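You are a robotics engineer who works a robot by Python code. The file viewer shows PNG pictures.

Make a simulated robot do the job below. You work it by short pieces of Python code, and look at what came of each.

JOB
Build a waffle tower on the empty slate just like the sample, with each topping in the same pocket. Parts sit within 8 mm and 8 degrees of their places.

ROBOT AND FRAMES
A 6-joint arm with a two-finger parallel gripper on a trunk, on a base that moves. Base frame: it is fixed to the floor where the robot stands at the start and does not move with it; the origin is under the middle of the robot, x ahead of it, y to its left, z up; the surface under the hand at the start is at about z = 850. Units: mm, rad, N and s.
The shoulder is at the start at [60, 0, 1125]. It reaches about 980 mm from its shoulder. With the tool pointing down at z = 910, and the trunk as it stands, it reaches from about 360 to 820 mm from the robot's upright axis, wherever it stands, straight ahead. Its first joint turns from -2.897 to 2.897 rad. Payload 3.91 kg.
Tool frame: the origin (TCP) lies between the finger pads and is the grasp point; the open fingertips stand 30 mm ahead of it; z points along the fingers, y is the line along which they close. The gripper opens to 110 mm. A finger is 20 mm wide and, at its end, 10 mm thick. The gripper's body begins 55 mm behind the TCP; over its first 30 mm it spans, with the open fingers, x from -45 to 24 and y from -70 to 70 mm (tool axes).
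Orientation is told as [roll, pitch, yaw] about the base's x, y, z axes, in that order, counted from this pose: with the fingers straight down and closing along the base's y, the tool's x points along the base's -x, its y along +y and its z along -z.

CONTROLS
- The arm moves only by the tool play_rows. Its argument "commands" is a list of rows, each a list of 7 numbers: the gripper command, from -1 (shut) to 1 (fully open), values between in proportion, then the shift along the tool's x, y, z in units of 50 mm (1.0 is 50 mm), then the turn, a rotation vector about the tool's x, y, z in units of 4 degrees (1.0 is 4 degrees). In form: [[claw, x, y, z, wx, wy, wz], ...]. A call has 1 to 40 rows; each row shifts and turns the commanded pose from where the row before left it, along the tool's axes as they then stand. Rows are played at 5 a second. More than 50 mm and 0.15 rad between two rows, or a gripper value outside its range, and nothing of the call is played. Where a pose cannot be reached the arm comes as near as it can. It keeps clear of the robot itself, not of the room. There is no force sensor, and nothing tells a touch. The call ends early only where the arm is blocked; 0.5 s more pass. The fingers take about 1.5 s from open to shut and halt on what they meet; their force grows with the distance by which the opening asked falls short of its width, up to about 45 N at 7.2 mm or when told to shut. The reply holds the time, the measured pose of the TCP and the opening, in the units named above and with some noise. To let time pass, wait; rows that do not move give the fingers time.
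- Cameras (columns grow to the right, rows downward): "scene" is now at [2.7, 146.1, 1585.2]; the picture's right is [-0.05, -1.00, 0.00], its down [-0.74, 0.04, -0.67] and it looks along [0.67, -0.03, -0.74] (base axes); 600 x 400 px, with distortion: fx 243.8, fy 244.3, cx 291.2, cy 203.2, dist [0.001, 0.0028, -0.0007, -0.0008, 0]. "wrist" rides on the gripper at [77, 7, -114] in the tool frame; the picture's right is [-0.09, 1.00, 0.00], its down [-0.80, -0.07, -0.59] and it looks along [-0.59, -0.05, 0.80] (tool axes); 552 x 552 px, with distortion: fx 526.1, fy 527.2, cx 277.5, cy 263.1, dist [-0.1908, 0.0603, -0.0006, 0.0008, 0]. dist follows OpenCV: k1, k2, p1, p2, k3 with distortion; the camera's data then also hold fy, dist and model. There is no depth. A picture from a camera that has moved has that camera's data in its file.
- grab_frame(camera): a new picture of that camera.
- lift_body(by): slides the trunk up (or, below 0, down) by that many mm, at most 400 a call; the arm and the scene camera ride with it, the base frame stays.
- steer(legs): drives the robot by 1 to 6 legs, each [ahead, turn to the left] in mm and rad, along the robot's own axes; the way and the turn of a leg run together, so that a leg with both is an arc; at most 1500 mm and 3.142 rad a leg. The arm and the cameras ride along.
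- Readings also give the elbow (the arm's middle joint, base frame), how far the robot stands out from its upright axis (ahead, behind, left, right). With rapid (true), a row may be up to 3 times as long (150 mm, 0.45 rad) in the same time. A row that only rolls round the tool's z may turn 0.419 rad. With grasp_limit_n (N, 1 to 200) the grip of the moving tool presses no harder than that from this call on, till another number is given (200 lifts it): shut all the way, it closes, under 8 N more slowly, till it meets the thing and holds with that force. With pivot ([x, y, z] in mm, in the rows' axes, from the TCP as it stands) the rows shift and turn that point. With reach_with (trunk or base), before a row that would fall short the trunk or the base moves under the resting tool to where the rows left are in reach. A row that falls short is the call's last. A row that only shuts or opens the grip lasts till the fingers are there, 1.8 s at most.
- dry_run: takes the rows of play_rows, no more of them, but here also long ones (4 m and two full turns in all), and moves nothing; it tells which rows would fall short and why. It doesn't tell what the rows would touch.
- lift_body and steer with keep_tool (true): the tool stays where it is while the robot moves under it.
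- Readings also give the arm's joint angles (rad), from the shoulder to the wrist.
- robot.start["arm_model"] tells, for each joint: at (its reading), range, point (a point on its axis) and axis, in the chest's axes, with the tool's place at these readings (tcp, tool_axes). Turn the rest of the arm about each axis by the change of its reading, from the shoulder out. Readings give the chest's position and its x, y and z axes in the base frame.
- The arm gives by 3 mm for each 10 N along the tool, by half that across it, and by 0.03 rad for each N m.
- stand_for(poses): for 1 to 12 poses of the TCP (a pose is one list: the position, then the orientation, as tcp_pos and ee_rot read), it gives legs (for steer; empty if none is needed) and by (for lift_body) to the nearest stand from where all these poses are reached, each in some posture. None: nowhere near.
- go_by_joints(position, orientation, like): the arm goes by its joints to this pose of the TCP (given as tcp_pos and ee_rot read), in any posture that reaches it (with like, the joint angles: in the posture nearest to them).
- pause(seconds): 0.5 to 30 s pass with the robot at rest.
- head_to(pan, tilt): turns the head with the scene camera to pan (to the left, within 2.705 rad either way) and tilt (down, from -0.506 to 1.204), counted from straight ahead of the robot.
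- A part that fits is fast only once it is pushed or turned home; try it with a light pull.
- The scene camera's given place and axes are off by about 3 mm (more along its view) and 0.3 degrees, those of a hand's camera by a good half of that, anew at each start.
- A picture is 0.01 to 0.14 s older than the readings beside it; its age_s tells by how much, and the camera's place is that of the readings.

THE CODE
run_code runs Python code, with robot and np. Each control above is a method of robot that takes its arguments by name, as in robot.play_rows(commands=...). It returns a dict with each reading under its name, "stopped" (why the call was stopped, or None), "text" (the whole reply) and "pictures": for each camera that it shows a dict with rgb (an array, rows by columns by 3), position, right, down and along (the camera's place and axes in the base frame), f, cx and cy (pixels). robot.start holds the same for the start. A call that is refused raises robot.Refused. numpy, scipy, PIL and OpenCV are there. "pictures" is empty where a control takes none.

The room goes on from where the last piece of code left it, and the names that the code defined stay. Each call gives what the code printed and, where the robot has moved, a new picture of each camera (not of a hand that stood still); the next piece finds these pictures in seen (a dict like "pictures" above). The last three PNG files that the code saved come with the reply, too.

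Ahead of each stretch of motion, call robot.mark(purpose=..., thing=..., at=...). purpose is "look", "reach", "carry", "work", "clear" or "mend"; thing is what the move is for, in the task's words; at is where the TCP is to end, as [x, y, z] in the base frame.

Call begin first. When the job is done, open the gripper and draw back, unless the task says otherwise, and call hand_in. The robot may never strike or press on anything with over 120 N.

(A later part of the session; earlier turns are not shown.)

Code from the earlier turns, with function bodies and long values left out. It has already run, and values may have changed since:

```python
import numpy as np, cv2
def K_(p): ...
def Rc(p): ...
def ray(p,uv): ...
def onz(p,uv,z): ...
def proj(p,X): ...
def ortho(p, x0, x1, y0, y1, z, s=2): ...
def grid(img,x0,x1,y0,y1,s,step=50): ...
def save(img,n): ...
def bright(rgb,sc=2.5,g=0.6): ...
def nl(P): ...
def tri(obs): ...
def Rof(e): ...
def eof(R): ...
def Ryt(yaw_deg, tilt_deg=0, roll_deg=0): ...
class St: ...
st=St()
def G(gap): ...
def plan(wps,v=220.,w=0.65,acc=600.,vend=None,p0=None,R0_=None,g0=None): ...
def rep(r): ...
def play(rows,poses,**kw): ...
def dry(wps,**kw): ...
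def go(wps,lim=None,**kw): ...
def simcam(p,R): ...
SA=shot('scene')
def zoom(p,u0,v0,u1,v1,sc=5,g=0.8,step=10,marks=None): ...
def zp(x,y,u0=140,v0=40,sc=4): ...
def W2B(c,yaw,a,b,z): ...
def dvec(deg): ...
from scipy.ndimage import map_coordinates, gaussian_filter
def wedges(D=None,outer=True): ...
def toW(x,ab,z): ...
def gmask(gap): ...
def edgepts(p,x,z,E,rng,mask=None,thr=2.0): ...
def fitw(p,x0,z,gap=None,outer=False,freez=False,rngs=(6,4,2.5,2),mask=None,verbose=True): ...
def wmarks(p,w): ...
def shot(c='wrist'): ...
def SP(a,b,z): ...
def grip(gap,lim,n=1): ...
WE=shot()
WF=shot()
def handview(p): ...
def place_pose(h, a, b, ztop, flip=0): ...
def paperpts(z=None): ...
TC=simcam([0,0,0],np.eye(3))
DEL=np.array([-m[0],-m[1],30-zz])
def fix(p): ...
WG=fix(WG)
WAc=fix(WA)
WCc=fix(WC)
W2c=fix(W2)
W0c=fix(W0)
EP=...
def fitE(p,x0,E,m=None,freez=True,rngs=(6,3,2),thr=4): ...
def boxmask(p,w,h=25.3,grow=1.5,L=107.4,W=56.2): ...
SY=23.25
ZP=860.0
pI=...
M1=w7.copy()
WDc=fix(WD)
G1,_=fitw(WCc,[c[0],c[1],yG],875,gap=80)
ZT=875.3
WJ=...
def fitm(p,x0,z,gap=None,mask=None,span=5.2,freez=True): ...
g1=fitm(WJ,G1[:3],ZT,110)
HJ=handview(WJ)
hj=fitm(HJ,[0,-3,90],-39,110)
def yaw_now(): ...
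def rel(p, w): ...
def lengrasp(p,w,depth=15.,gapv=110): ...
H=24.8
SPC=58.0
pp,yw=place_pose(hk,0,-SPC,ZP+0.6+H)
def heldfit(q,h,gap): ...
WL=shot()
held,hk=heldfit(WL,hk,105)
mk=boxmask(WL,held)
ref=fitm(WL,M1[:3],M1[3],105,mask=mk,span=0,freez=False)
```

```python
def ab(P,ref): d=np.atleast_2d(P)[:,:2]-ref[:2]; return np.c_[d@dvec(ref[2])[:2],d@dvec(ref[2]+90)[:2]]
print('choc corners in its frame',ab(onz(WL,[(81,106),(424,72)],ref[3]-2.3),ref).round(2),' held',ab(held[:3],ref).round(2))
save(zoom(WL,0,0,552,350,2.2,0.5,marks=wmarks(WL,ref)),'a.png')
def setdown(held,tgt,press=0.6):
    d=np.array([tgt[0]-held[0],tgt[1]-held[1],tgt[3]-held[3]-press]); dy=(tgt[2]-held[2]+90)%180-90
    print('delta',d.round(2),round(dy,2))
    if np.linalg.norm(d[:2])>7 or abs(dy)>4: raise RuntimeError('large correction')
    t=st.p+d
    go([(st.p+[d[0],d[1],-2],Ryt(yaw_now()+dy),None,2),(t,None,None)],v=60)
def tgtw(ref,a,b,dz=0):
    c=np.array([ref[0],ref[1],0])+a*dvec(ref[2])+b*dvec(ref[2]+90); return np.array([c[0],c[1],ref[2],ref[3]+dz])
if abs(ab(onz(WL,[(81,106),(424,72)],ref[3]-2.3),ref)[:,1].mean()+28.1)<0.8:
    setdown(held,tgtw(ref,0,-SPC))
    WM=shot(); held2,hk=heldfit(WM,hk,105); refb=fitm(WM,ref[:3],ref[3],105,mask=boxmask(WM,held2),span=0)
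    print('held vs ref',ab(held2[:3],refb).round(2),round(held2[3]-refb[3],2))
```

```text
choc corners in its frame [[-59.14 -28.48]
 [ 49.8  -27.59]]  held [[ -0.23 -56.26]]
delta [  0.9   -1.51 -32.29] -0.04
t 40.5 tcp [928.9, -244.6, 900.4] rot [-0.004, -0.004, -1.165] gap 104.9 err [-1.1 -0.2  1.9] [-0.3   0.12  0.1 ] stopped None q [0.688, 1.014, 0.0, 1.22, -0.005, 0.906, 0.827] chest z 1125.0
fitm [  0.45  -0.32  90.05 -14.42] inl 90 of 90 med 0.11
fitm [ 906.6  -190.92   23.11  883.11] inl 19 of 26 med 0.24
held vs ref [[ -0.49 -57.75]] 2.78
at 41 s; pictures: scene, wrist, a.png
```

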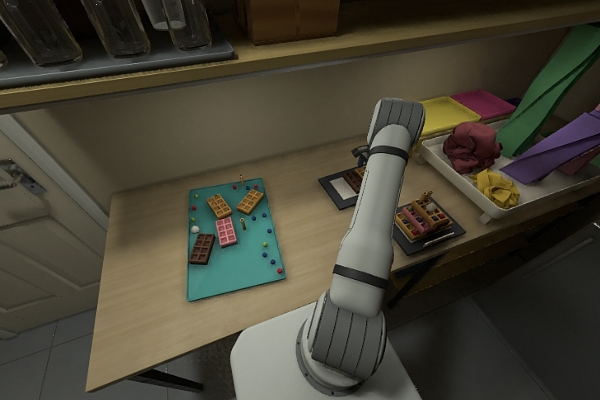

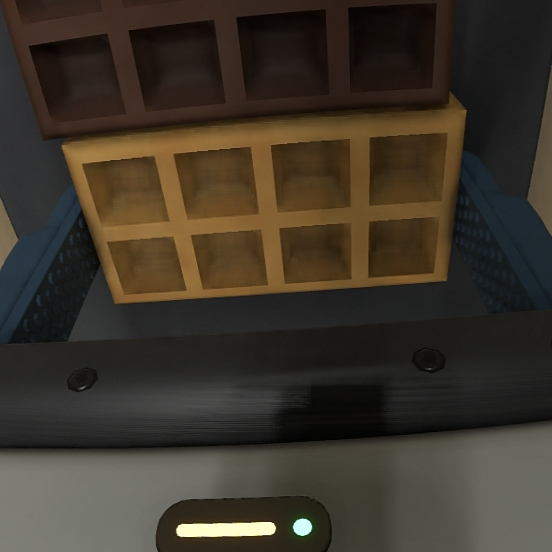

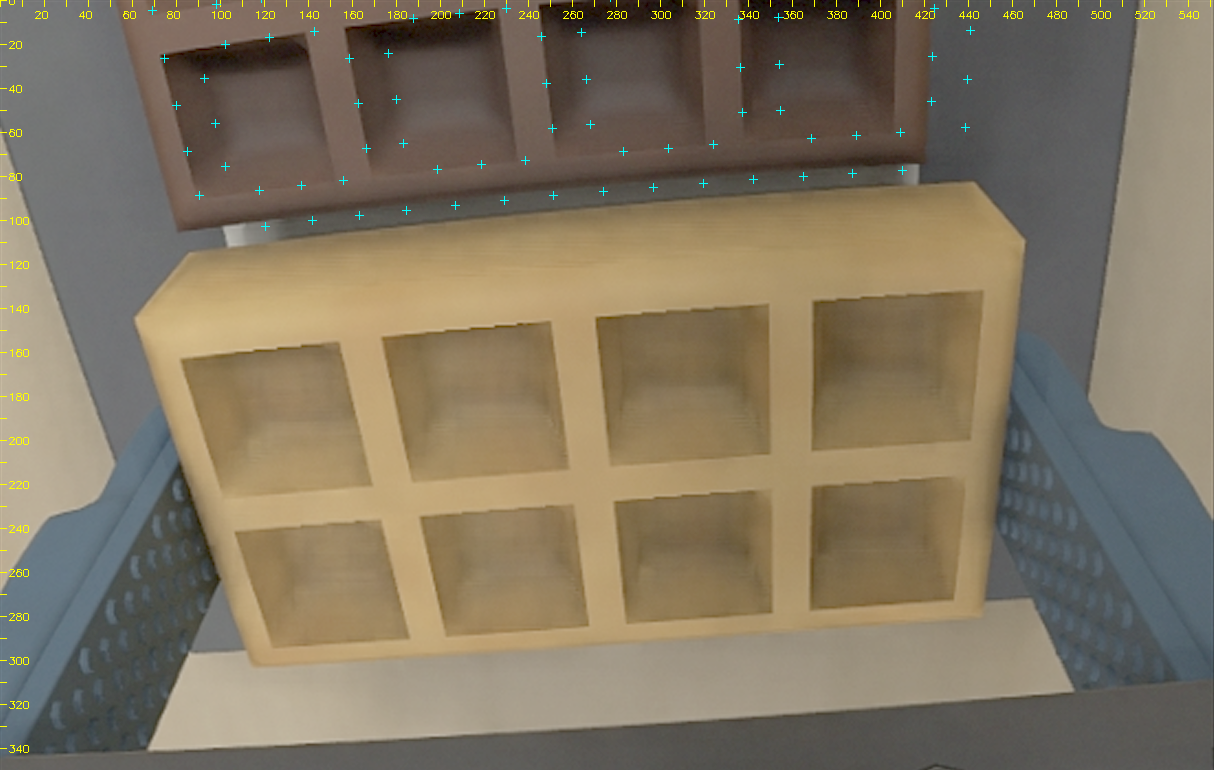

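```python
refL=fitm(WL,ref[:3],ref[3],105,mask=boxmask(WL,held)); refb=fitm(WM,ref[:3],ref[3],105,mask=boxmask(WM,held2))
print('held vs ref',ab(held2[:3],refb).round(2),round(held2[3]-refb[3],2))
pp_=onz(WL,np.array([(189,653),(1033,599),(224,228),(918,166)])/2.2,860.6)
print('paper pts in choc frame',ab(pp_,refL).round(1)); print('paper pts in the earlier paper frame',ab(pp_,pI).round(1))
print(M1,refL,refb)
save(zoom(WM,0,0,552,350,2.2,0.5,marks=wmarks(WM,refb)),'a.png')
```

```text
fitm [ 900.07 -193.12   23.29  885.45] inl 42 of 42 med 0.08
fitm [ 901.48 -192.59   23.18  885.84] inl 42 of 42 med 0.08
held vs ref [[  4.8  -58.23]] 0.05
paper pts in choc frame [[ -89.  -125.1]
 [  87.1 -125.5]
 [ -55.4  -35.7]
 [  58.1  -35.7]]
paper pts in the earlier paper frame [[ -95.1 -126.1]
 [  81.1 -126.1]
 [ -61.7  -36.5]
 [  51.8  -36.3]]
[ 905.32465079 -190.42994666   23.22078801  884.964382  ] [ 900.06908734 -193.12431966   23.28506477  885.44849773] [ 901.47757798 -192.59469356   23.17902845  885.84419434]
at 41 s; pictures: a.png
```

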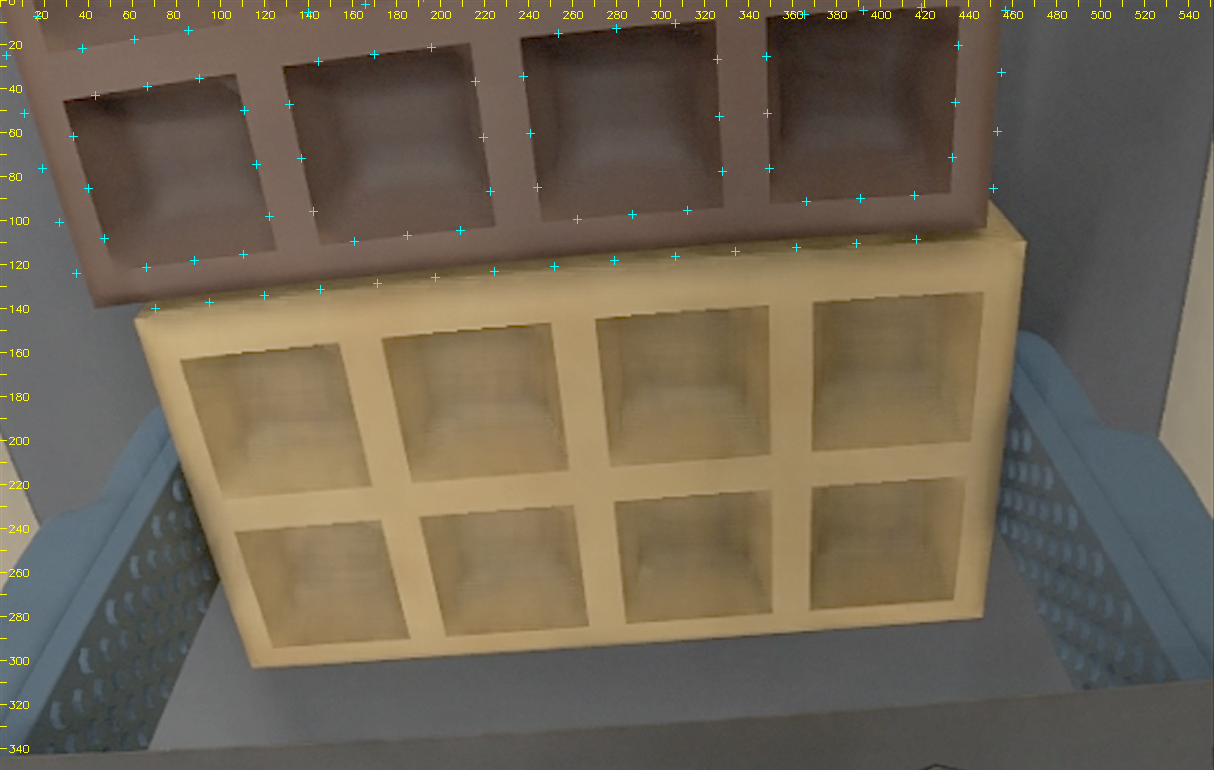

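```python
robot.mark(purpose="mend",thing="golden waffle, 5 mm too far back",at=(st.p-4.8*dvec(SY)).tolist())
p0=st.p.copy(); d=-4.9*dvec(SY)+0.1*dvec(SY+90)
go([(p0+[0,0,2],None,None,1.5),(p0+d+[0,0,2],None,None,1.5),(p0+d,None,None)],v=30)
WN=shot(); held2,hk=heldfit(WN,hk,105); refb=fitm(WN,refb[:3],refb[3],105,mask=boxmask(WN,held2))
e=ab(held2[:3],refb)[0]; print('held vs ref',e.round(2),round(held2[3]-refb[3],2))
def release_len(rise=32,n=1):
    grip(110,14,n)
    go([(st.p+[0,0,20],None,None,3),(st.p+[0,0,rise],None,None,0,100)],v=60)
if abs(e[0])<1.5 and abs(held2[3]-refb[3])<1:
    robot.mark(purpose="clear",thing="golden waffle",at=(st.p+[0,0,45]).tolist())
    release_len(45)
    WO=shot(); a1=fitm(WO,held2[:3],held2[3],110); a0=fitm(WO,refb[:3],refb[3],110); print(ab(a1[:3],a0).round(2),(a1-a0)[2:].round(2))
```

```text
t 41.4 tcp [926.1, -246.0, 899.8] rot [-0.002, -0.004, -1.162] gap 104.9 err [0.6 0.3 1.3] [-0.26  0.01  0.27] stopped None q [0.693, 1.007, 0.0, 1.237, -0.005, 0.895, 0.822] chest z 1125.0
fitm [  0.45  -0.3   90.06 -14.42] inl 90 of 90 med 0.11
fitm [ 900.69 -192.68   23.32  886.54] inl 39 of 39 med 0.07
held vs ref [  0.34 -58.32] -0.09
t 42.0 tcp [925.4, -245.4, 900.1] rot [-0.004, -0.001, -1.17] gap 109.6 err [-0.1  0.9  1.6] [-0.14  0.19 -0.19] stopped None q [0.693, 1.007, 0.0, 1.239, -0.003, 0.895, 0.826] chest z 1124.9
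t 43.3 tcp [924.7, -245.5, 944.9] rot [-0.004, -0.001, -1.17] gap 109.6 err [-0.8  0.8  1.4] [-0.14  0.19 -0.19] stopped None q [0.693, 0.939, 0.0, 1.243, -0.003, 0.96, 0.826] chest z 1124.9
fitm [ 923.83 -246.29   22.91  883.96] inl 96 of 96 med 0.09
fitm [ 901.06 -193.1    23.3   883.99] inl 35 of 35 med 0.06
[[ -0.13 -57.86]] [-0.4  -0.03]
at 43 s; pictures: scene, wrist
```

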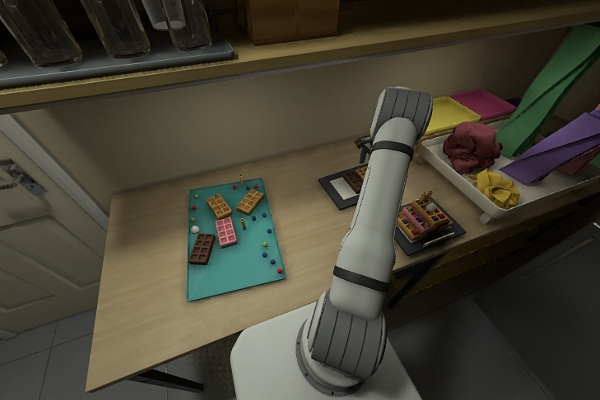

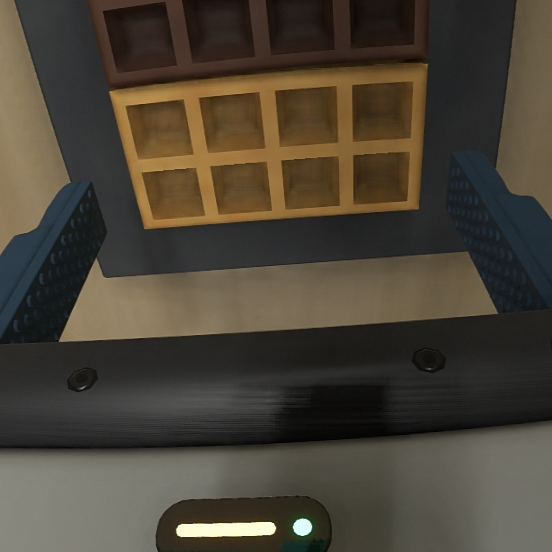

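```python
M90=a0.copy()   # middle waffle as seen with the hand turned to -66.7 deg
BR90=a1.copy()
def ortho2base(c,r): return np.array([980-r/2,510-c/2,879.])
def rez(P,z,cam=SA): o=np.array(cam['position']); return o+(P-o)*(z-o[2])/(P[2]-o[2])
WFL={}
for nm,cs in dict(G2=[(222,345),(305,283),(432,455),(345,515)],G3=[(562,235),(652,280),(553,465),(460,415)],PK=[(333,545),(428,510),(503,705),(403,745)],CB=[(237,652),(345,660),(330,866),(222,858)]).items():
    P=np.array([rez(ortho2base(*c),874) for c in cs]); c=P.mean(0); ax=P[0]+P[1]-P[2]-P[3]; WFL[nm]=np.array([c[0]+1,c[1],np.degrees(np.arctan2(ax[1],ax[0])),ZT]); print(nm,WFL[nm].round(1))
print(fitm(W2c,WFL['PK'][:3],ZT,110,freez=False),fitm(W2c,WFL['G3'][:3],ZT,110,freez=False))
g=WFL['G2']; pg=np.array([g[0],g[1],ZT+30+10]); yh=g[2]-90
wps=[(st.p+[-15,25,35],None,None,40),(pg+[0,-20,65],Ryt(yh),None,45),(pg,None,None,0,150)]
d=dry(wps+[(pg+[0,0,-25],None,None)])
if 'every row' in d['text']:
    robot.mark(purpose="reach",thing="golden waffle for the bottom left",at=(pg+[0,0,-25]).tolist())
    go(wps)
    WJ=shot(); g2=fitm(WJ,g[:3],ZT,110)
    save(zoom(WJ,0,0,552,350,2.2,0.7,marks=wmarks(WJ,g2)),'a.png')
```

```text
G2 [785.4 348.9  36.2 875.3]
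G3 [811.  232.7 -28.8 875.3]
PK [671.3 303.2  20.2 875.3]
CB [604.4 370.3  -4.2 875.3]
fitm [669.94 301.46  19.99 875.3 ] inl 34 of 37 med 0.15
fitm [809.5  230.39 -28.18 875.3 ] inl 67 of 68 med 0.2
[669.94025274 301.45947566  19.98500309 875.3       ] [809.50411881 230.39318557 -28.18323484 875.3       ]
19 every row is in reach
t 47.3 tcp [787.1, 350.6, 914.9] rot [-0.005, 0.0, -0.945] gap 109.6 err [ 1.7  1.7 -0.4] [-0.17  0.23 -0.31] stopped None q [-0.295, 0.867, 0.0, 1.492, 0.002, 0.789, 1.588] chest z 1125.0
fitm [781.28 344.3   36.24 876.34] inl 96 of 96 med 0.08
at 47 s; pictures: scene, wrist, a.png
```

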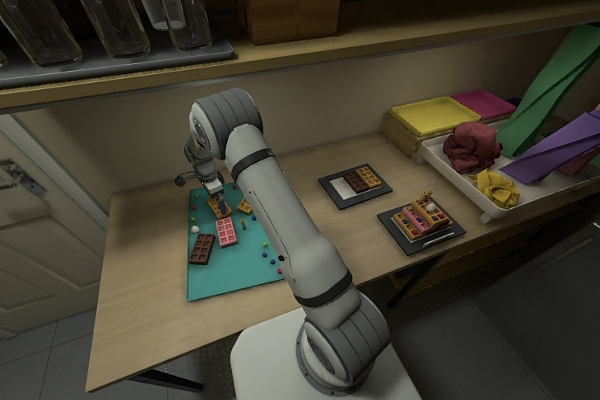

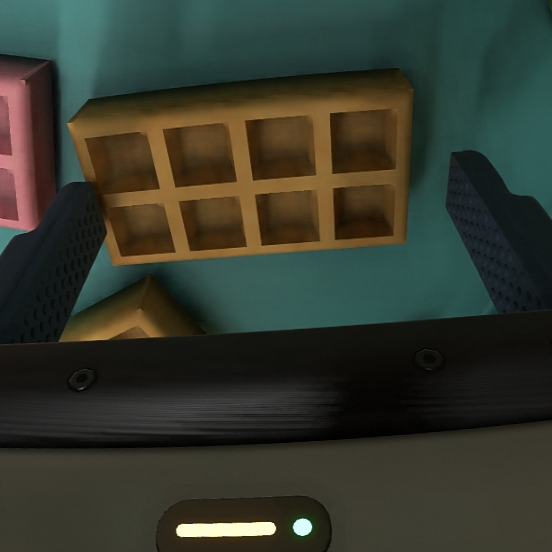

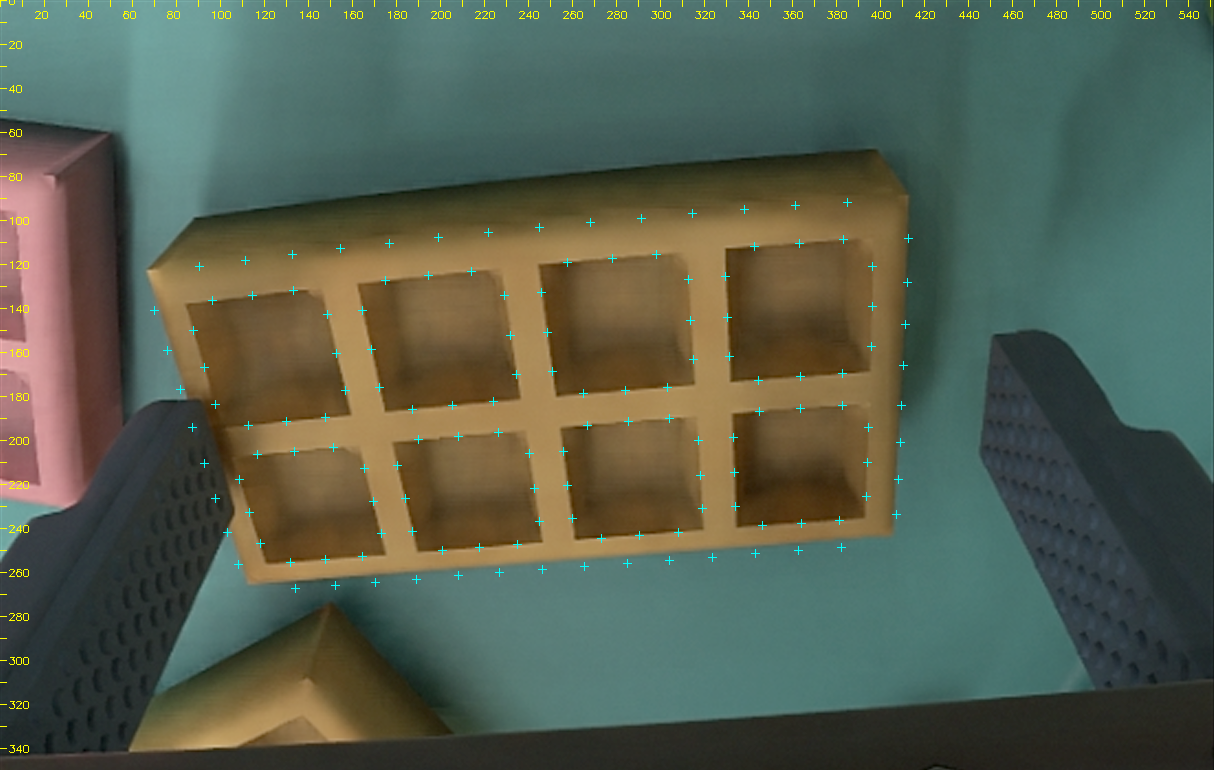

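```python
print('pink top edge in G2 frame',ab(onz(WJ,np.array([(52,176),(82,503)])/2.2,g2[3]-2.3),g2).round(1),'base',ab(onz(WJ,np.array([(113,133),(122,420)])/2.2,g2[3]-24.8),g2).round(1))
TCc=dict(TC); TCc['position']=TC['position']+DEL
uv=[(451.4,152),(470,150),(480,154),(487,163),(500,180),(510,193),(533,197),(551,219)]
d=ray(TCc,uv); t=(9.8-TCc['position'][0])/d[:,0]; print((TCc['position']+d*t[:,None]).round(1))
```

```text
pink top edge in G2 frame [[-63.6  43.5]
 [-77.9  -9.6]] base [[-63.4  43.2]
 [-78.   -6.5]]
[[  9.8  54.7  29.1]
 [  9.8  60.6  29.8]
 [  9.8  62.7  26.7]
 [  9.8  62.8  20.7]
 [  9.8  62.9  10.4]
 [  9.8  63.1   3.2]
 [  9.8  68.3   0.5]
 [  9.8  68.5 -10.1]]
at 47 s; pictures: none, as the robot has not moved
```

```python
WK,hk=lengrasp(WJ,g2)
def pose_for(h,tgt,yawhand):
    yaw=yawhand+((tgt[2]-h[2]-yawhand+90)%180-90)
    p=np.array([tgt[0],tgt[1],0.])-h[0]*dvec(yaw)-h[1]*dvec(yaw+90); p[2]=tgt[3]-h[3]; return p,yaw
M90[3]=885.0
pp,yw=pose_for(hk,tgtw(M90,0,SPC),-66.7); print(pp,yw)
robot.mark(purpose="carry",thing="golden waffle to the bottom left",at=pp.tolist())
go([(st.p+[0,0,90],None,None,45),(pp+[-5,15,80],Ryt(yw),None,45),(pp+[0,0,31],None,None,0,150)])
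WL=shot(); held,hk=heldfit(WL,hk,105); print('held',held.round(2))
mk=boxmask(WL,held)
ref=fitm(WL,M90[:3],M90[3],105,mask=mk)
print('held vs ref',ab(held[:3],ref).round(2),round(held[3]-ref[3],2))
save(zoom(WL,0,0,552,350,2.2,0.55,marks=wmarks(WL,ref)),'a.png')
```

```text
t 48.2 tcp [781.5, 342.3, 907.3] rot [-0.006, 0.002, -0.936] gap 109.6 err [ 1.5  0.7 -0.5] [-0.11  0.34 -0.22] stopped None q [-0.29, 0.857, 0.0, 1.534, 0.002, 0.754, 1.574] chest z 1125.0
fitm [ -0.69   2.07  89.83 -33.14] inl 96 of 96 med 0.08
hand offset [ -0.69   2.07  89.83 -33.14]
t 48.7 tcp [783.0, 344.4, 908.3] rot [-0.006, -0.001, -0.938] gap 109.6 err [1.4 1.6 0.5] [-0.25  0.24 -0.34] stopped None q [-0.29, 0.862, 0.0, 1.525, 0.002, 0.761, 1.574] chest z 1125.0
fitm [ -0.26  -0.25  89.82 -32.89] inl 96 of 96 med 0.07
hand offset [ -0.26  -0.25  89.82 -32.89]
t 49.7 tcp [782.3, 342.9, 890.2] rot [-0.006, -0.001, -0.938] gap 109.6 err [0.8 0.2 0.3] [-0.25  0.24 -0.34] stopped None q [-0.29, 0.89, 0.0, 1.527, 0.002, 0.73, 1.574] chest z 1125.0
fitm [ -0.7    0.83  89.79 -14.43] inl 92 of 92 med 0.11
t 50.5 tcp [782.6, 343.2, 890.3] rot [-0.006, 0.001, -0.938] gap 104.8 err [1.1 0.5 0.4] [-0.16  0.31 -0.34] stopped None q [-0.29, 0.892, 0.0, 1.525, 0.002, 0.731, 1.574] chest z 1124.9
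fitm [ -0.57  -0.32  89.78 -13.93] inl 91 of 91 med 0.1
[ 878.63890746 -140.22976178  898.93180725] -66.47560556782133
t 54.2 tcp [879.1, -143.5, 930.9] rot [-0.006, -0.003, -1.162] gap 104.8 err [ 0.5 -3.3  1. ] [-0.29  0.25 -0.1 ] stopped None q [0.555, 0.805, 0.0, 1.566, -0.007, 0.775, 0.958] chest z 1125.0
fitm [ -0.56  -0.33  89.77 -13.93] inl 89 of 89 med 0.11
held [ 878.39 -142.24   23.25  917.59]
fitm [ 901.68 -195.65   23.52  886.57] inl 28 of 28 med 0.16
held vs ref [[-4.000e-02  5.827e+01]] 31.01
at 54 s; pictures: scene, wrist, a.png
```

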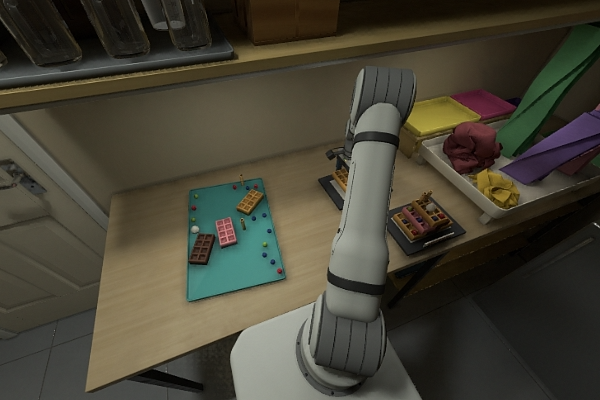

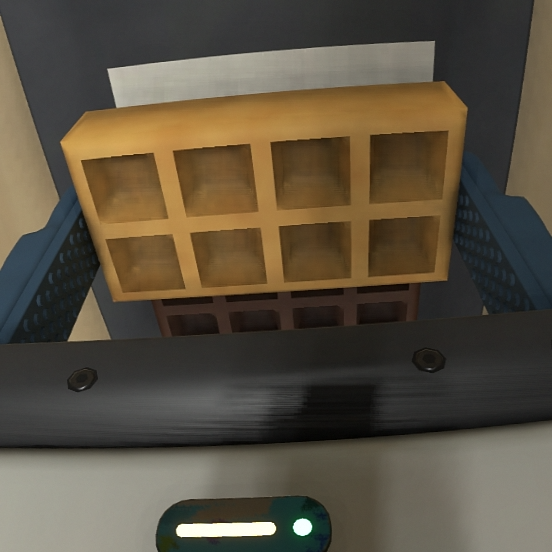

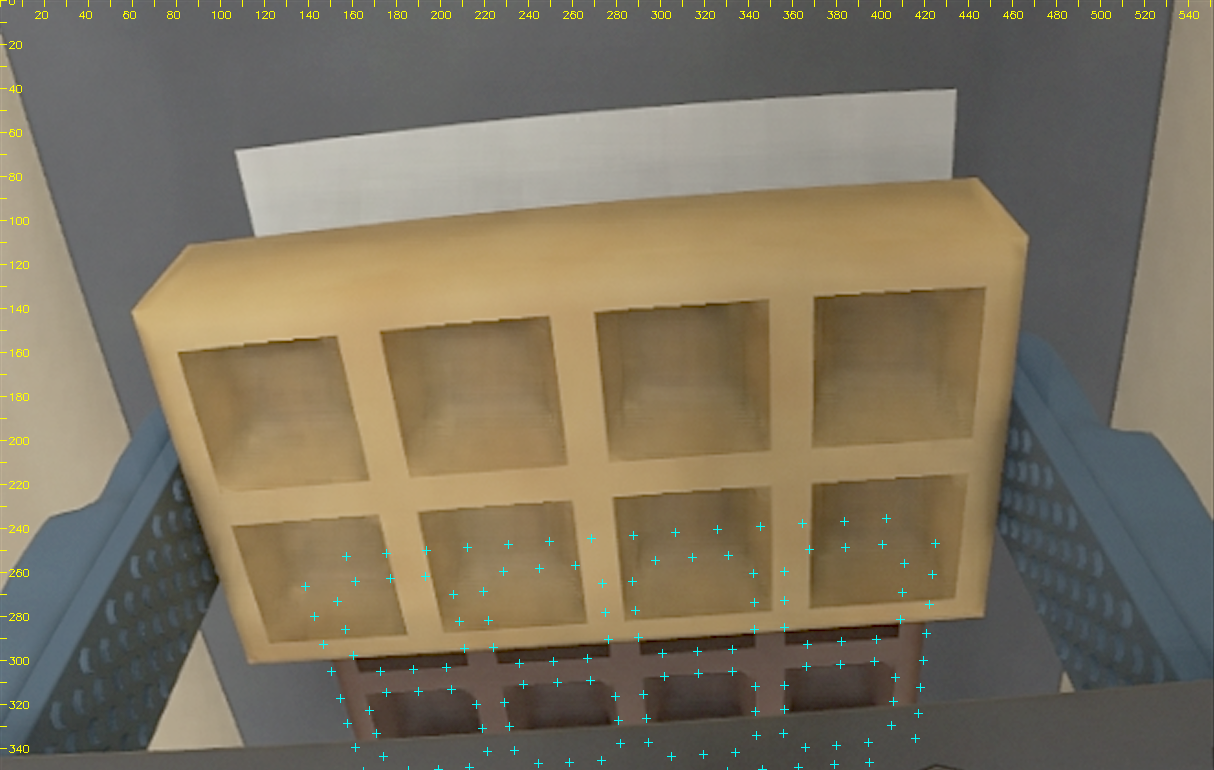

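```python
e=ab(onz(WL,np.array([(236,151),(957,89)])/2.2,ref[3]-24.8),ref); print(e.round(2))
if abs(e[:,1].mean()-89.5)<1.2 and abs(e[:,0].mean())<2:
    t=tgtw(ref,0,SPC+0.2); t[2]=23.3
    setdown(held,t)
    WM=shot(); held2,hk=heldfit(WM,hk,105); refb=fitm(WM,ref[:3],ref[3],105,mask=boxmask(WM,held2))
    print('held vs ref',ab(held2[:3],refb).round(2),round(held2[3]-refb[3],2), held2.round(2))
    if abs(held2[3]-885.5)<2.0:
        robot.mark(purpose="clear",thing="golden waffle",at=(st.p+[0,0,45]).tolist())
        release_len(45)
        WO=shot(); a1=fitm(WO,held2[:3],held2[3],110); a0=fitm(WO,ref[:3],ref[3],110); print(ab(a1[:3],a0).round(2),(a1-a0)[2:].round(2)); BL90=a1.copy()
```

```text
[[-54.8   90.83]
 [ 58.79  90.45]]
delta [  0.06  -0.05 -31.61] 0.05
t 55.2 tcp [878.2, -140.0, 900.5] rot [-0.006, -0.003, -1.162] gap 104.8 err [-0.5  0.3  2.2] [-0.29  0.25 -0.15] stopped None q [0.552, 0.853, 0.0, 1.573, -0.007, 0.719, 0.963] chest z 1125.0
fitm [ -0.51  -0.33  89.77 -13.93] inl 89 of 89 med 0.12
fitm [ 879.06 -360.46   22.59  717.93] inl 8 of 13 med 0.35
held vs ref [[ 84.05 204.96]] 169.18 [ 877.92 -138.93   23.2   887.11]
t 55.8 tcp [877.7, -139.3, 898.9] rot [-0.006, -0.001, -1.161] gap 109.7 err [-1.   1.   0.6] [-0.19  0.29 -0.09] stopped None q [0.552, 0.855, 0.0, 1.573, -0.007, 0.719, 0.963] chest z 1124.9
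t 57.0 tcp [877.1, -139.7, 942.6] rot [-0.006, -0.001, -1.161] gap 109.7 err [-1.6  0.6 -0.7] [-0.19  0.29 -0.09] stopped None q [0.55, 0.78, 0.0, 1.576, -0.007, 0.791, 0.963] chest z 1124.9
fitm [ 877.35 -138.16   23.39  884.76] inl 96 of 96 med 0.08
fitm [ 902.51 -194.29   23.46  884.65] inl 76 of 76 med 0.07
[[-0.74 61.5 ]] [-0.07  0.11]
at 57 s; pictures: scene, wrist
```

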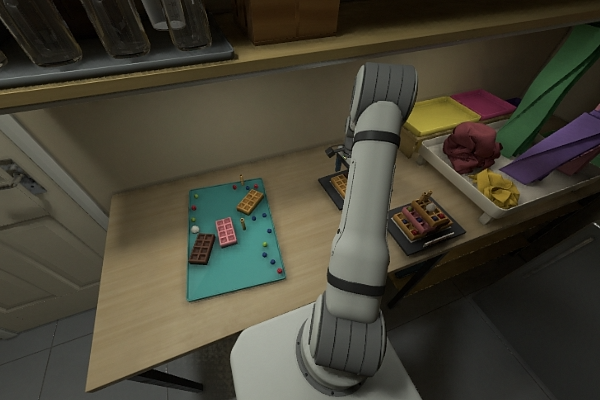

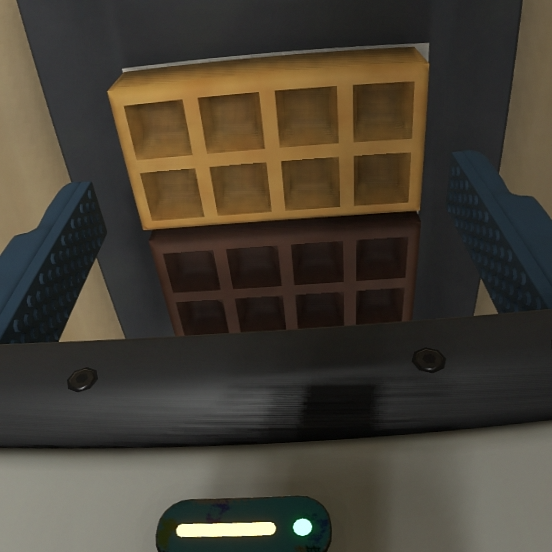

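```python
WFc=fix(WF); WEc=fix(WE)
a=np.hstack([zoom(WFc,35,85,150,265,6,0.6),zoom(WDc,0,30,115,210,6,0.6)])
save(a,'a.png')
save(zoom(WG,150,30,360,220,5,0.45),'b.png')
save(np.hstack([zoom(WAc,240,90,350,200,6,0.7),zoom(WAc,335,125,445,235,6,0.7)]),'c.png')
```

```text
at 57 s; pictures: a.png, b.png, c.png
```

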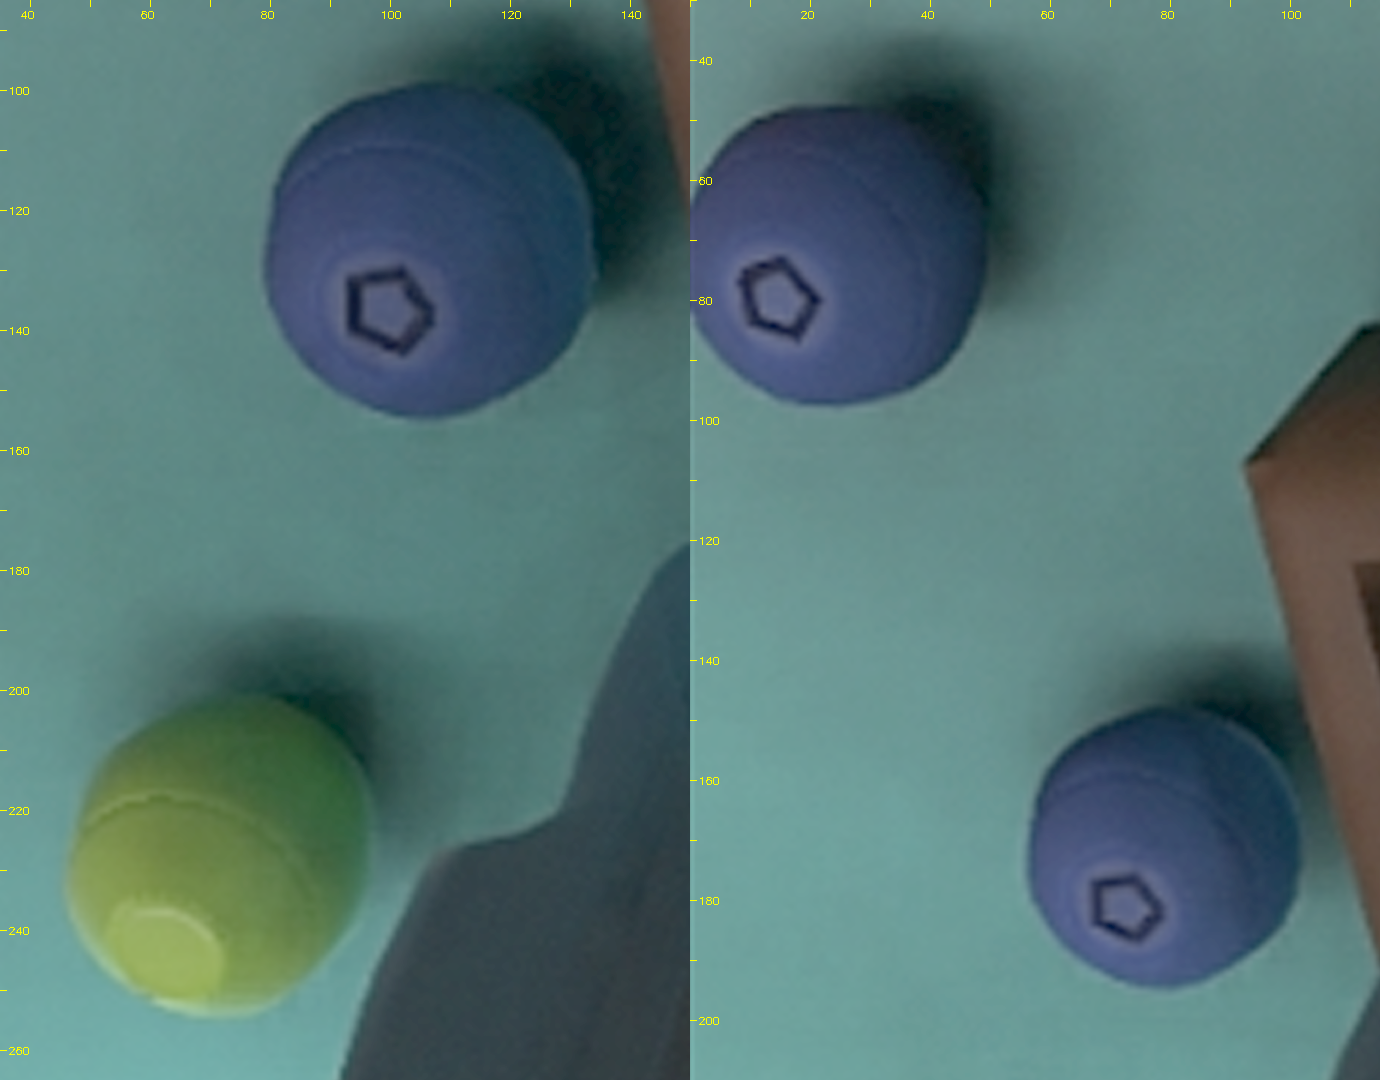

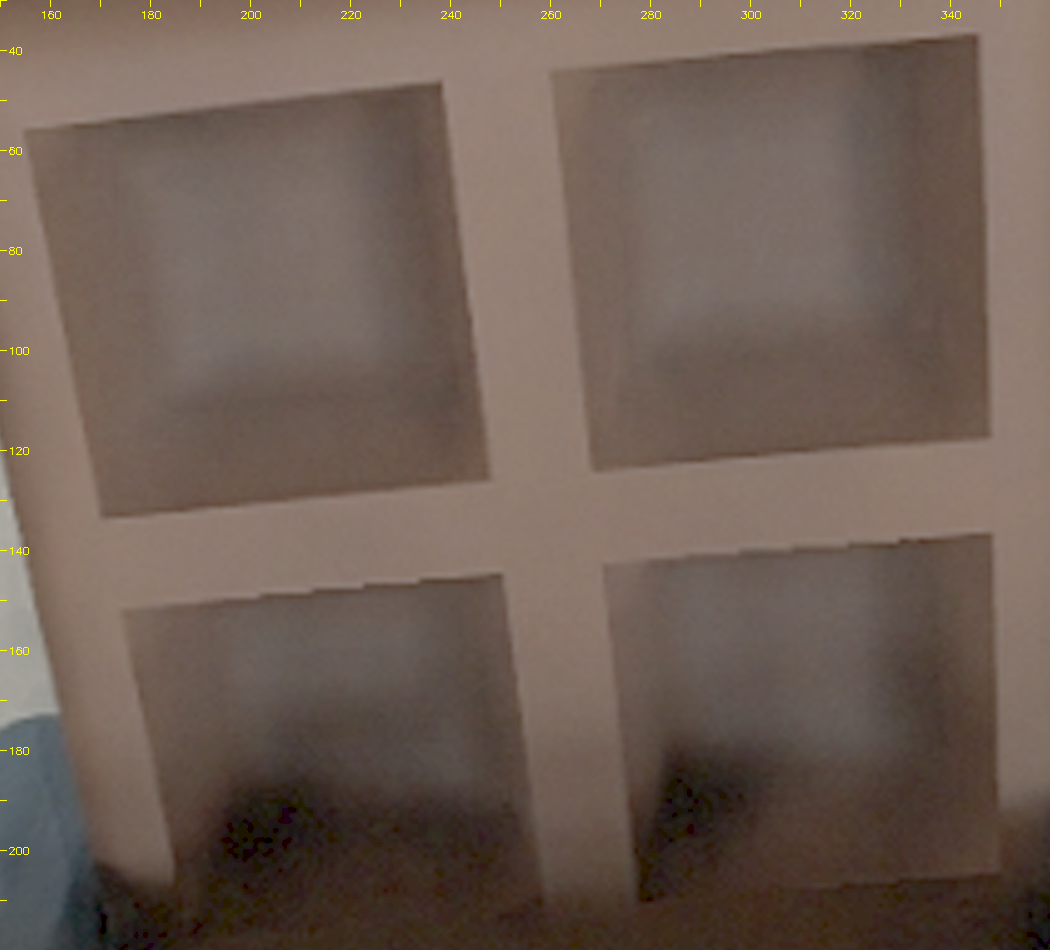

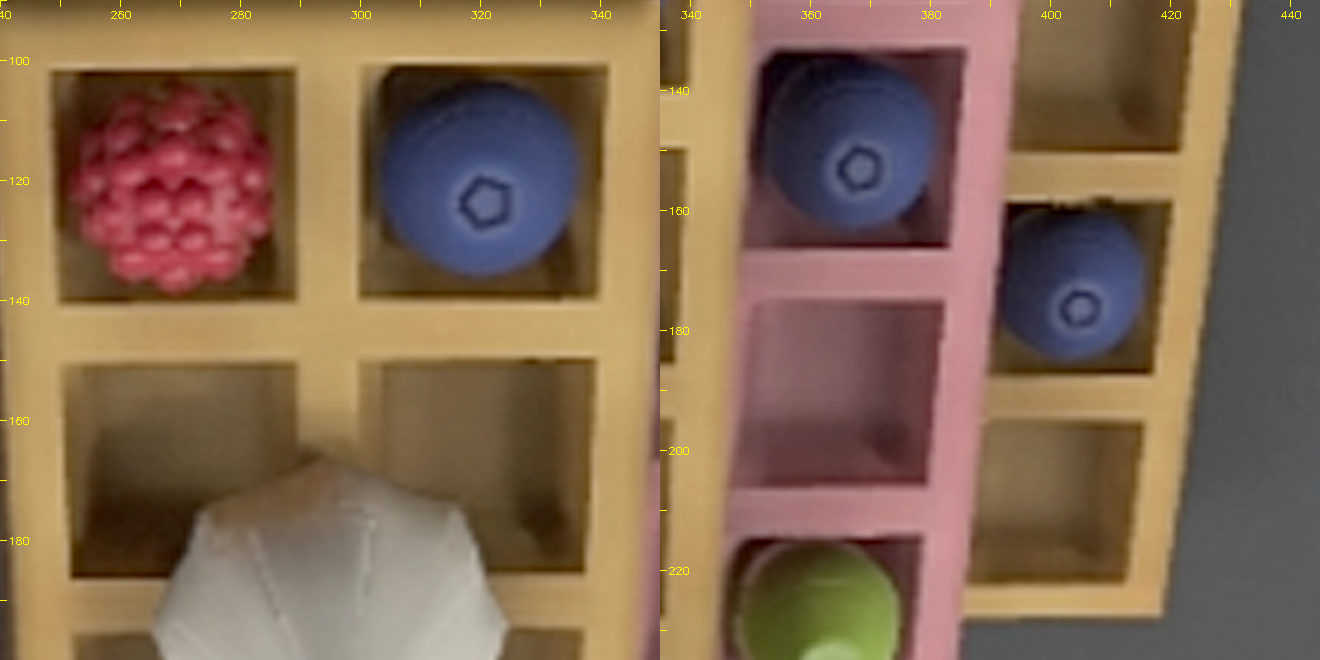

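```python
wt=fitm(WAc,[710,-393,20.7],935,110,span=0)
def axisz(p,uv,xy):
    d=ray(p,[uv])[0]; o=p['position']; t=((np.array(xy)-o[:2])@d[:2])/(d[:2]@d[:2]); X=o+t*d; return X[2],np.linalg.norm(X[:2]-xy),t
def T(a,b): return (np.array([wt[0],wt[1],0])+a*dvec(wt[2])+b*dvec(wt[2]+90))[:2]
for nm,uv,a,b,k in [('blue calyx',(320.7,123.7),-38.4,12.8,0),('blue ctr',(319.7,119.5),-38.4,12.8,0),('blue calyx',(368,153),-12.8,41.8,1),('blue ctr',(366.6,148.3),-12.8,41.8,1),('blue calyx',(404.7,176.3),12.8,70.8,2),('blue ctr',(403,172),12.8,70.8,2),('blue calyx',zp(327,623),12.8,-41.8,1),('blue calyx',zp(126,236),-38.4,-70.8,2),
  ('grape top',zp(893,780),38.4,41.8,1),('grape ctr',zp(886,755),38.4,41.8,1),('grape top',zp(142,409),-12.8,-70.8,2),('grape ctr',zp(148,390),-12.8,-70.8,2),('rasp ctr',zp(517,326),-38.4,-12.8,0),('rasp ctr',zp(178,686),38.4,-70.8,2),('rasp ctr',zp(308,271),-38.4,-41.8,1),
  ('stick top',zp(524,1041),38.4,-12.8,0),('stick top',zp(729,1039),38.4,12.8,0),('cream tip',zp(626,698),0,0,0),('cream widest',zp(620,620),0,0,0)]:
    z,e,t=axisz(WAc,uv,T(a,b)); print(nm,round(z-(wt[3]-24.8*k),1),'miss',round(e,1))
def diam(p,uv1,uv2,z):
    d=ray(p,[uv1,uv2]); m=d.mean(0); m/=np.linalg.norm(m); t=(z-p['position'][2])/m[2]; return 2*t*np.sin(np.arccos(d[0]@d[1])/2)
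print('blue',diam(WFc,(79,128),(134.2,126),859),'grape',diam(WFc,(48,219),(95,236),860),'stick',diam(WAc,zp(476,1041),zp(573,1041),wt[3]+47),'cream',diam(WAc,zp(503,620),zp(737,620),wt[3]+8),'rasp',diam(WAc,zp(451,320),zp(584,320),wt[3]))
# tray: height of tops over the silhouette centres
for nm,c,top,zc in (('blue',(106.5,126.5),(100,136.7),859),('grape',(71.5,227.5),(62.5,243.5),860)):
    P=onz(WFc,[c],zc)[0]; print(nm,P.round(1),'top above centre',round(axisz(WFc,top,P[:2])[0]-zc,1))
# stick on tray
P=onz(W2c,[(421.5,169.5)],850.5)[0]; print('stick',P.round(1),axisz(W2c,(439.5,206.3),P[:2]))
# pocket floor
HG=handview(WG); hh=fitm(HG,[0,0,0],-15.5,55,span=0)
for dz in (8,10,12,14): print(dz,ab(onz(HG,[(305,100),(277,75),(330,75),(305,183)],hh[3]-dz),hh).round(1).tolist())
```

```text
fitm [ 709.35 -393.01   20.71  934.91] inl 78 of 85 med 0.16
blue calyx 4.9 miss 0.0
blue ctr -2.2 miss 0.1
blue calyx 2.7 miss 0.0
blue ctr -4.7 miss 0.3
blue calyx 0.8 miss 0.1
blue ctr -5.9 miss 0.3
blue calyx 3.1 miss 0.4
blue calyx 2.5 miss 0.6
grape top 5.9 miss 0.3
grape ctr -2.0 miss 0.2
grape top 5.3 miss 0.2
grape ctr -2.6 miss 0.7
rasp ctr 0.5 miss 0.1
rasp ctr -2.6 miss 1.1
rasp ctr -1.5 miss 0.2
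stick top 46.2 miss 0.1
stick top 46.2 miss 0.2
cream tip 28.0 miss 0.3
cream widest 5.6 miss 0.1
blue 16.097270049970728 grape 16.309329533418328 stick 12.078142121599413 cream 30.482071690358453 rasp 16.6693109168238
blue [582.2 161.5 859. ] top above centre 7.4
grape [621.  162.3 860. ] top above centre 9.4
stick [692.1 241.  850.5] (np.float64(905.2932846137135), np.float64(0.03132338531178161), np.float64(367.1845551189506))
fitm [  0.54  -0.26   0.13 -15.59] inl 75 of 81 med 0.15
8 [[-31.0, 12.5], [-38.4, 5.7], [-37.2, 19.4], [-6.2, 11.0]]
10 [[-30.3, 12.6], [-37.8, 5.7], [-36.6, 19.6], [-5.2, 11.0]]
12 [[-29.6, 12.6], [-37.2, 5.6], [-36.0, 19.7], [-4.1, 11.0]]
14 [[-28.9, 12.7], [-36.6, 5.6], [-35.4, 19.8], [-3.0, 11.0]]
at 57 s; pictures: none, as the robot has not moved
```

```python
ZF=850.3
BH=dict(blue=7.5,grape=9.5,rasp=9.0)   # centre above the base
def seg(rgb,kind):
    a=gaussian_filter(rgb.astype(float),(0.8,0.8,0))+3; R_,G_,B_=a[...,0],a[...,1],a[...,2]
    if kind=='blue': return (B_/G_>1.22)&(B_/R_>1.2)
    if kind=='rasp': return (R_/G_>1.9)&(R_/B_>1.35)&(B_/G_>0.95)
    if kind=='grape': return (G_/B_>1.45)&(G_/R_>1.03)
    if kind=='cream': return (R_/G_>0.85)&(B_/G_>0.85)&(a.mean(2)>60)
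def findb(p,kind,xy,z,rad=16,gap=None,show=None):
    m=seg(p['rgb'],kind).astype(np.uint8)
    if gap is not None: m*=gmask(gap)
    m=cv2.morphologyEx(m,cv2.MORPH_CLOSE,np.ones((5,5),np.uint8))
    n,lab,stt,cen=cv2.connectedComponentsWithStats(m); best=None
    for i in range(1,n):
        if stt[i,4]<60: continue
        P=onz(p,[cen[i]],z)[0]; d=np.linalg.norm(P[:2]-np.array(xy[:2]))
        if d<rad and (best is None or stt[i,4]>best[0]): best=(stt[i,4],i)
    if best is None: print('no',kind); return None
    cs,_=cv2.findContours((lab==best[1]).astype(np.uint8),cv2.RETR_EXTERNAL,cv2.CHAIN_APPROX_NONE); hull=cv2.convexHull(max(cs,key=len))
    mm=np.zeros_like(m); cv2.fillConvexPoly(mm,hull,1); vv,uu=np.nonzero(mm); uv=np.array([uu.mean(),vv.mean()])
    P=onz(p,[uv],z)[0]; D=ray(p,hull.reshape(-1,2)); c=ray(p,[uv])[0]; dia=2*np.median(np.arccos(D@c))*np.linalg.norm(P-p['position'])
    print(kind,P.round(1),'dia',round(dia,1),'uv',uv.round(1)); return P
B={}
for nm,uv in dict(b3=(314,125),b4=(314.5,214),b5=(367,210)).items(): B[nm]=findb(W2c,'blue',onz(W2c,[uv],858)[0],ZF+7.5)
B['b1']=findb(WCc,'blue',(557,132),ZF+7.5); B['b2']=findb(WFc,'blue',(583,160),ZF+7.5); B['g1']=findb(WFc,'grape',(621,161),ZF+9.5); B['r1']=findb(W0c,'rasp',(527,110),ZF+9)
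for nm,(c,r_) in dict(r2=(586,200),r3=(417,211),r4=(145,423),g2=(170,533),g3=(133,308),b6=(521,220),cream=(203,617),s2=(480,185),s1=(543,612)).items():
    B[nm]=rez(ortho2base(c,r_),ZF+(9 if nm[0] in'rgc' else 7.5 if nm[0]=='b' else 2)); print(nm,B[nm].round(1))
for nm,c in dict(b3=(718,631),b5=(601,524),g1=(694,738)).items(): print(nm,'scene minus hand',(rez(ortho2base(*c),858)-B[nm]).round(1))
EH=np.array([-2.75,2.25])
def yawshift(y_from,y_to):  # how a point's apparent place changes with the hand's yaw
    f=lambda y:EH[0]*dvec(y)+EH[1]*dvec(y+90)
    return f(y_from)-f(y_to)
print(yawshift(23.3,-66.7))
pb=B['b3']+yawshift(20,-72); pb[2]=ZF+30+27
wps=[(st.p+[-20,25,35],None,80,40),(pb+[15,-25,55],Ryt(-72),30,40),(pb,None,None,0,150)]
d=dry(wps+[(pb+[0,0,-22],None,None)])
if 'every row' in d['text']:
    robot.mark(purpose="reach",thing="blueberry for the bottom left waffle",at=(pb+[0,0,-22]).tolist())
    go(wps); WJ=shot(); P=findb(WJ,'blue',pb,ZF+7.5,gap=30); print(WJ['tcp'])
```

```text
blue [677.8 150.4 857.8] dia 15.5 uv [314.3 125. ]
blue [747.7 172.4 857.8] dia 15.7 uv [314.6 214.1]
blue [733.7 210.5 857.8] dia 15.5 uv [366.7 210.4]
blue [557.5 132.9 857.8] dia 16.0 uv [68.3 77.6]
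blue [582.8 161.4 857.8] dia 16.2 uv [106.8 126.5]
grape [621.  162.3 859.8] dia 16.7 uv [ 71.6 227.2]
rasp [526.6 109.7 859.3] dia 15.6 uv [424.2 180.4]
r2 [899.3 221.  859.3]
r3 [893.6 307.8 859.3]
r4 [784.6 447.6 859.3]
g2 [728.1 434.8 859.3]
g3 [843.8 453.8 859.3]
b6 [890.4 254.7 857.8]
cream [684.9 417.8 859.3]
s2 [913.9 277.4 852.3]
s1 [692.3 244.7 852.3]
b3 scene minus hand [0.8 2.9 0.2]
b5 scene minus hand [0.  3.  0.2]
g1 scene minus hand [ 2.5  3.3 -1.8]
[-4.39445916 -2.4369507   0.        ]
13 every row is in reach
t 60.0 tcp [672.5, 152.3, 909.0] rot [-0.005, -0.005, -1.258] gap 67.4 err [-0.7  4.1  1.7] [-0.36  0.18 -0.08] stopped None q [-0.075, 0.56, 0.0, 2.206, -0.012, 0.38, 1.689] chest z 1125.0
blue [674.3 149.  857.8] dia 15.9 uv [276.2 169.4]
[672.30944879 151.23177026 908.11037089]
at 61 s; pictures: scene, wrist
```

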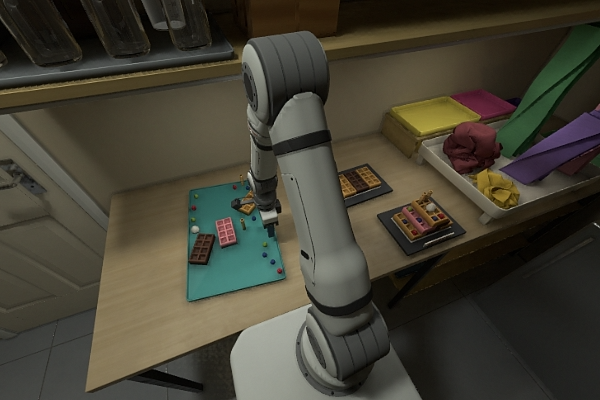

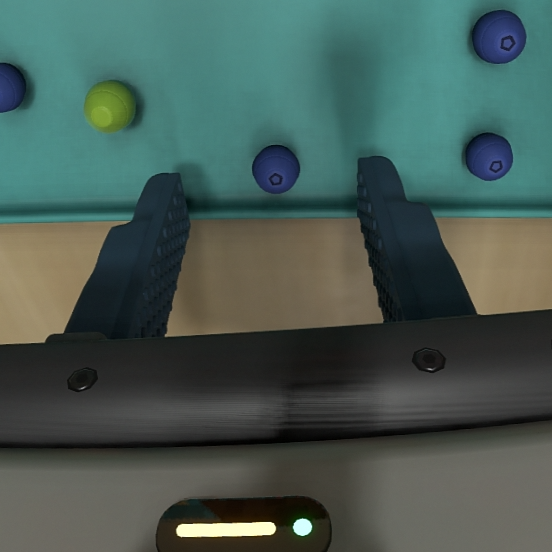

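```python
WJ2=shot(); P=findb(WJ2,'blue',pb,ZF+7.5,gap=30); print(WJ2['tcp'],st.p,WJ2['age_s'])
rows,poses=plan(wps,p0=np.array([878.7,-140.3,943.3]),R0_=Ryt(-66.5),g0=1.0); print([round((r_[0]+1)*55,1) for r_ in rows])
save(WJ2['rgb'],'a.png')
print('rim',(onz(WJ2,[(280,206),(280,218)],ZF+3)-P)@dvec(-72))
```

```text
blue [674.4 149.1 857.8] dia 16.1 uv [277.6 169.8]
[671.93974057 151.56109462 908.53809097] [673.15424231 148.22901146 907.3       ] 0.051
[100.0, 80.0, 69.9, 59.4, 48.9, 38.3, 30.0, 30.0, 30.0, 30.0, 30.0, 30.0]
rim [17.03578367 22.19221942]
at 62 s; pictures: a.png
```

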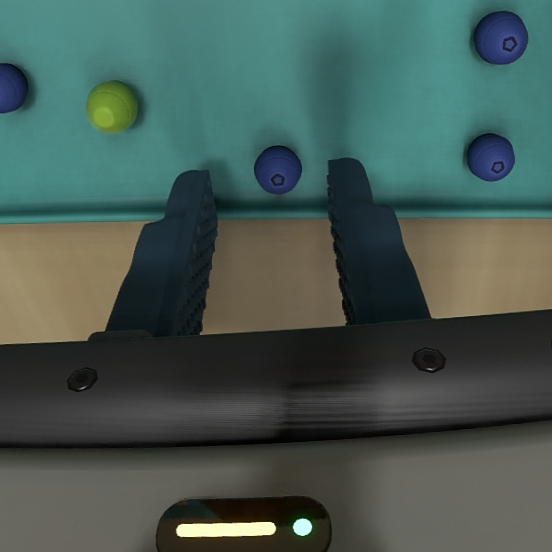

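```python
TIP=dict(blue=5.3,grape=7.0,rasp=6.5)
def inhand(q,kind,zc):
    Hq=handview(q); return findb(Hq,kind,(0,0),zc,rad=12)
def pickb(kind,q,P,frac=0.75):
    d=(P-q['tcp']); e=q['tcp']-st.p
    t=st.p+d+(1-frac)*e; t[2]=ZF+30+TIP[kind]-0.3
    go([(np.r_[t[:2],t[2]+12],None,None,4),(t,None,None)],v=70,lim=200)
    q2=shot(); h=inhand(q2,kind,-30+BH[kind]-TIP[kind])
    if h is None or abs(h[0])>4.5 or abs(h[1])>5: raise RuntimeError('berry not between the fingers')
    r=grip(0,8)
    q3=shot(); h=inhand(q3,kind,-30+BH[kind]-TIP[kind]); return q3,h
WK,hb=pickb('blue',WJ2,P)
save(zoom(WK,170,80,380,280,5,0.7),'a.png')
```

```text
t 63.2 tcp [674.8, 148.9, 886.4] rot [-0.008, -0.004, -1.256] gap 29.8 err [-0.5  2.3  1.1] [-0.36  0.36  0.04] stopped None q [-0.066, 0.616, 0.0, 2.197, -0.014, 0.333, 1.684] chest z 1125.0
blue [ -0.7   0.3 -27.8] dia 16.0 uv [271.1 193.7]
t 64.8 tcp [674.3, 149.2, 886.4] rot [-0.008, -0.004, -1.256] gap 15.3 err [-1.   2.6  1.1] [-0.36  0.36  0.04] stopped None q [-0.068, 0.616, 0.0, 2.197, -0.014, 0.335, 1.686] chest z 1125.0
blue [ -1.   -0.8 -27.8] dia 17.2 uv [267.4 193.3]
at 65 s; pictures: scene, wrist, a.png
```

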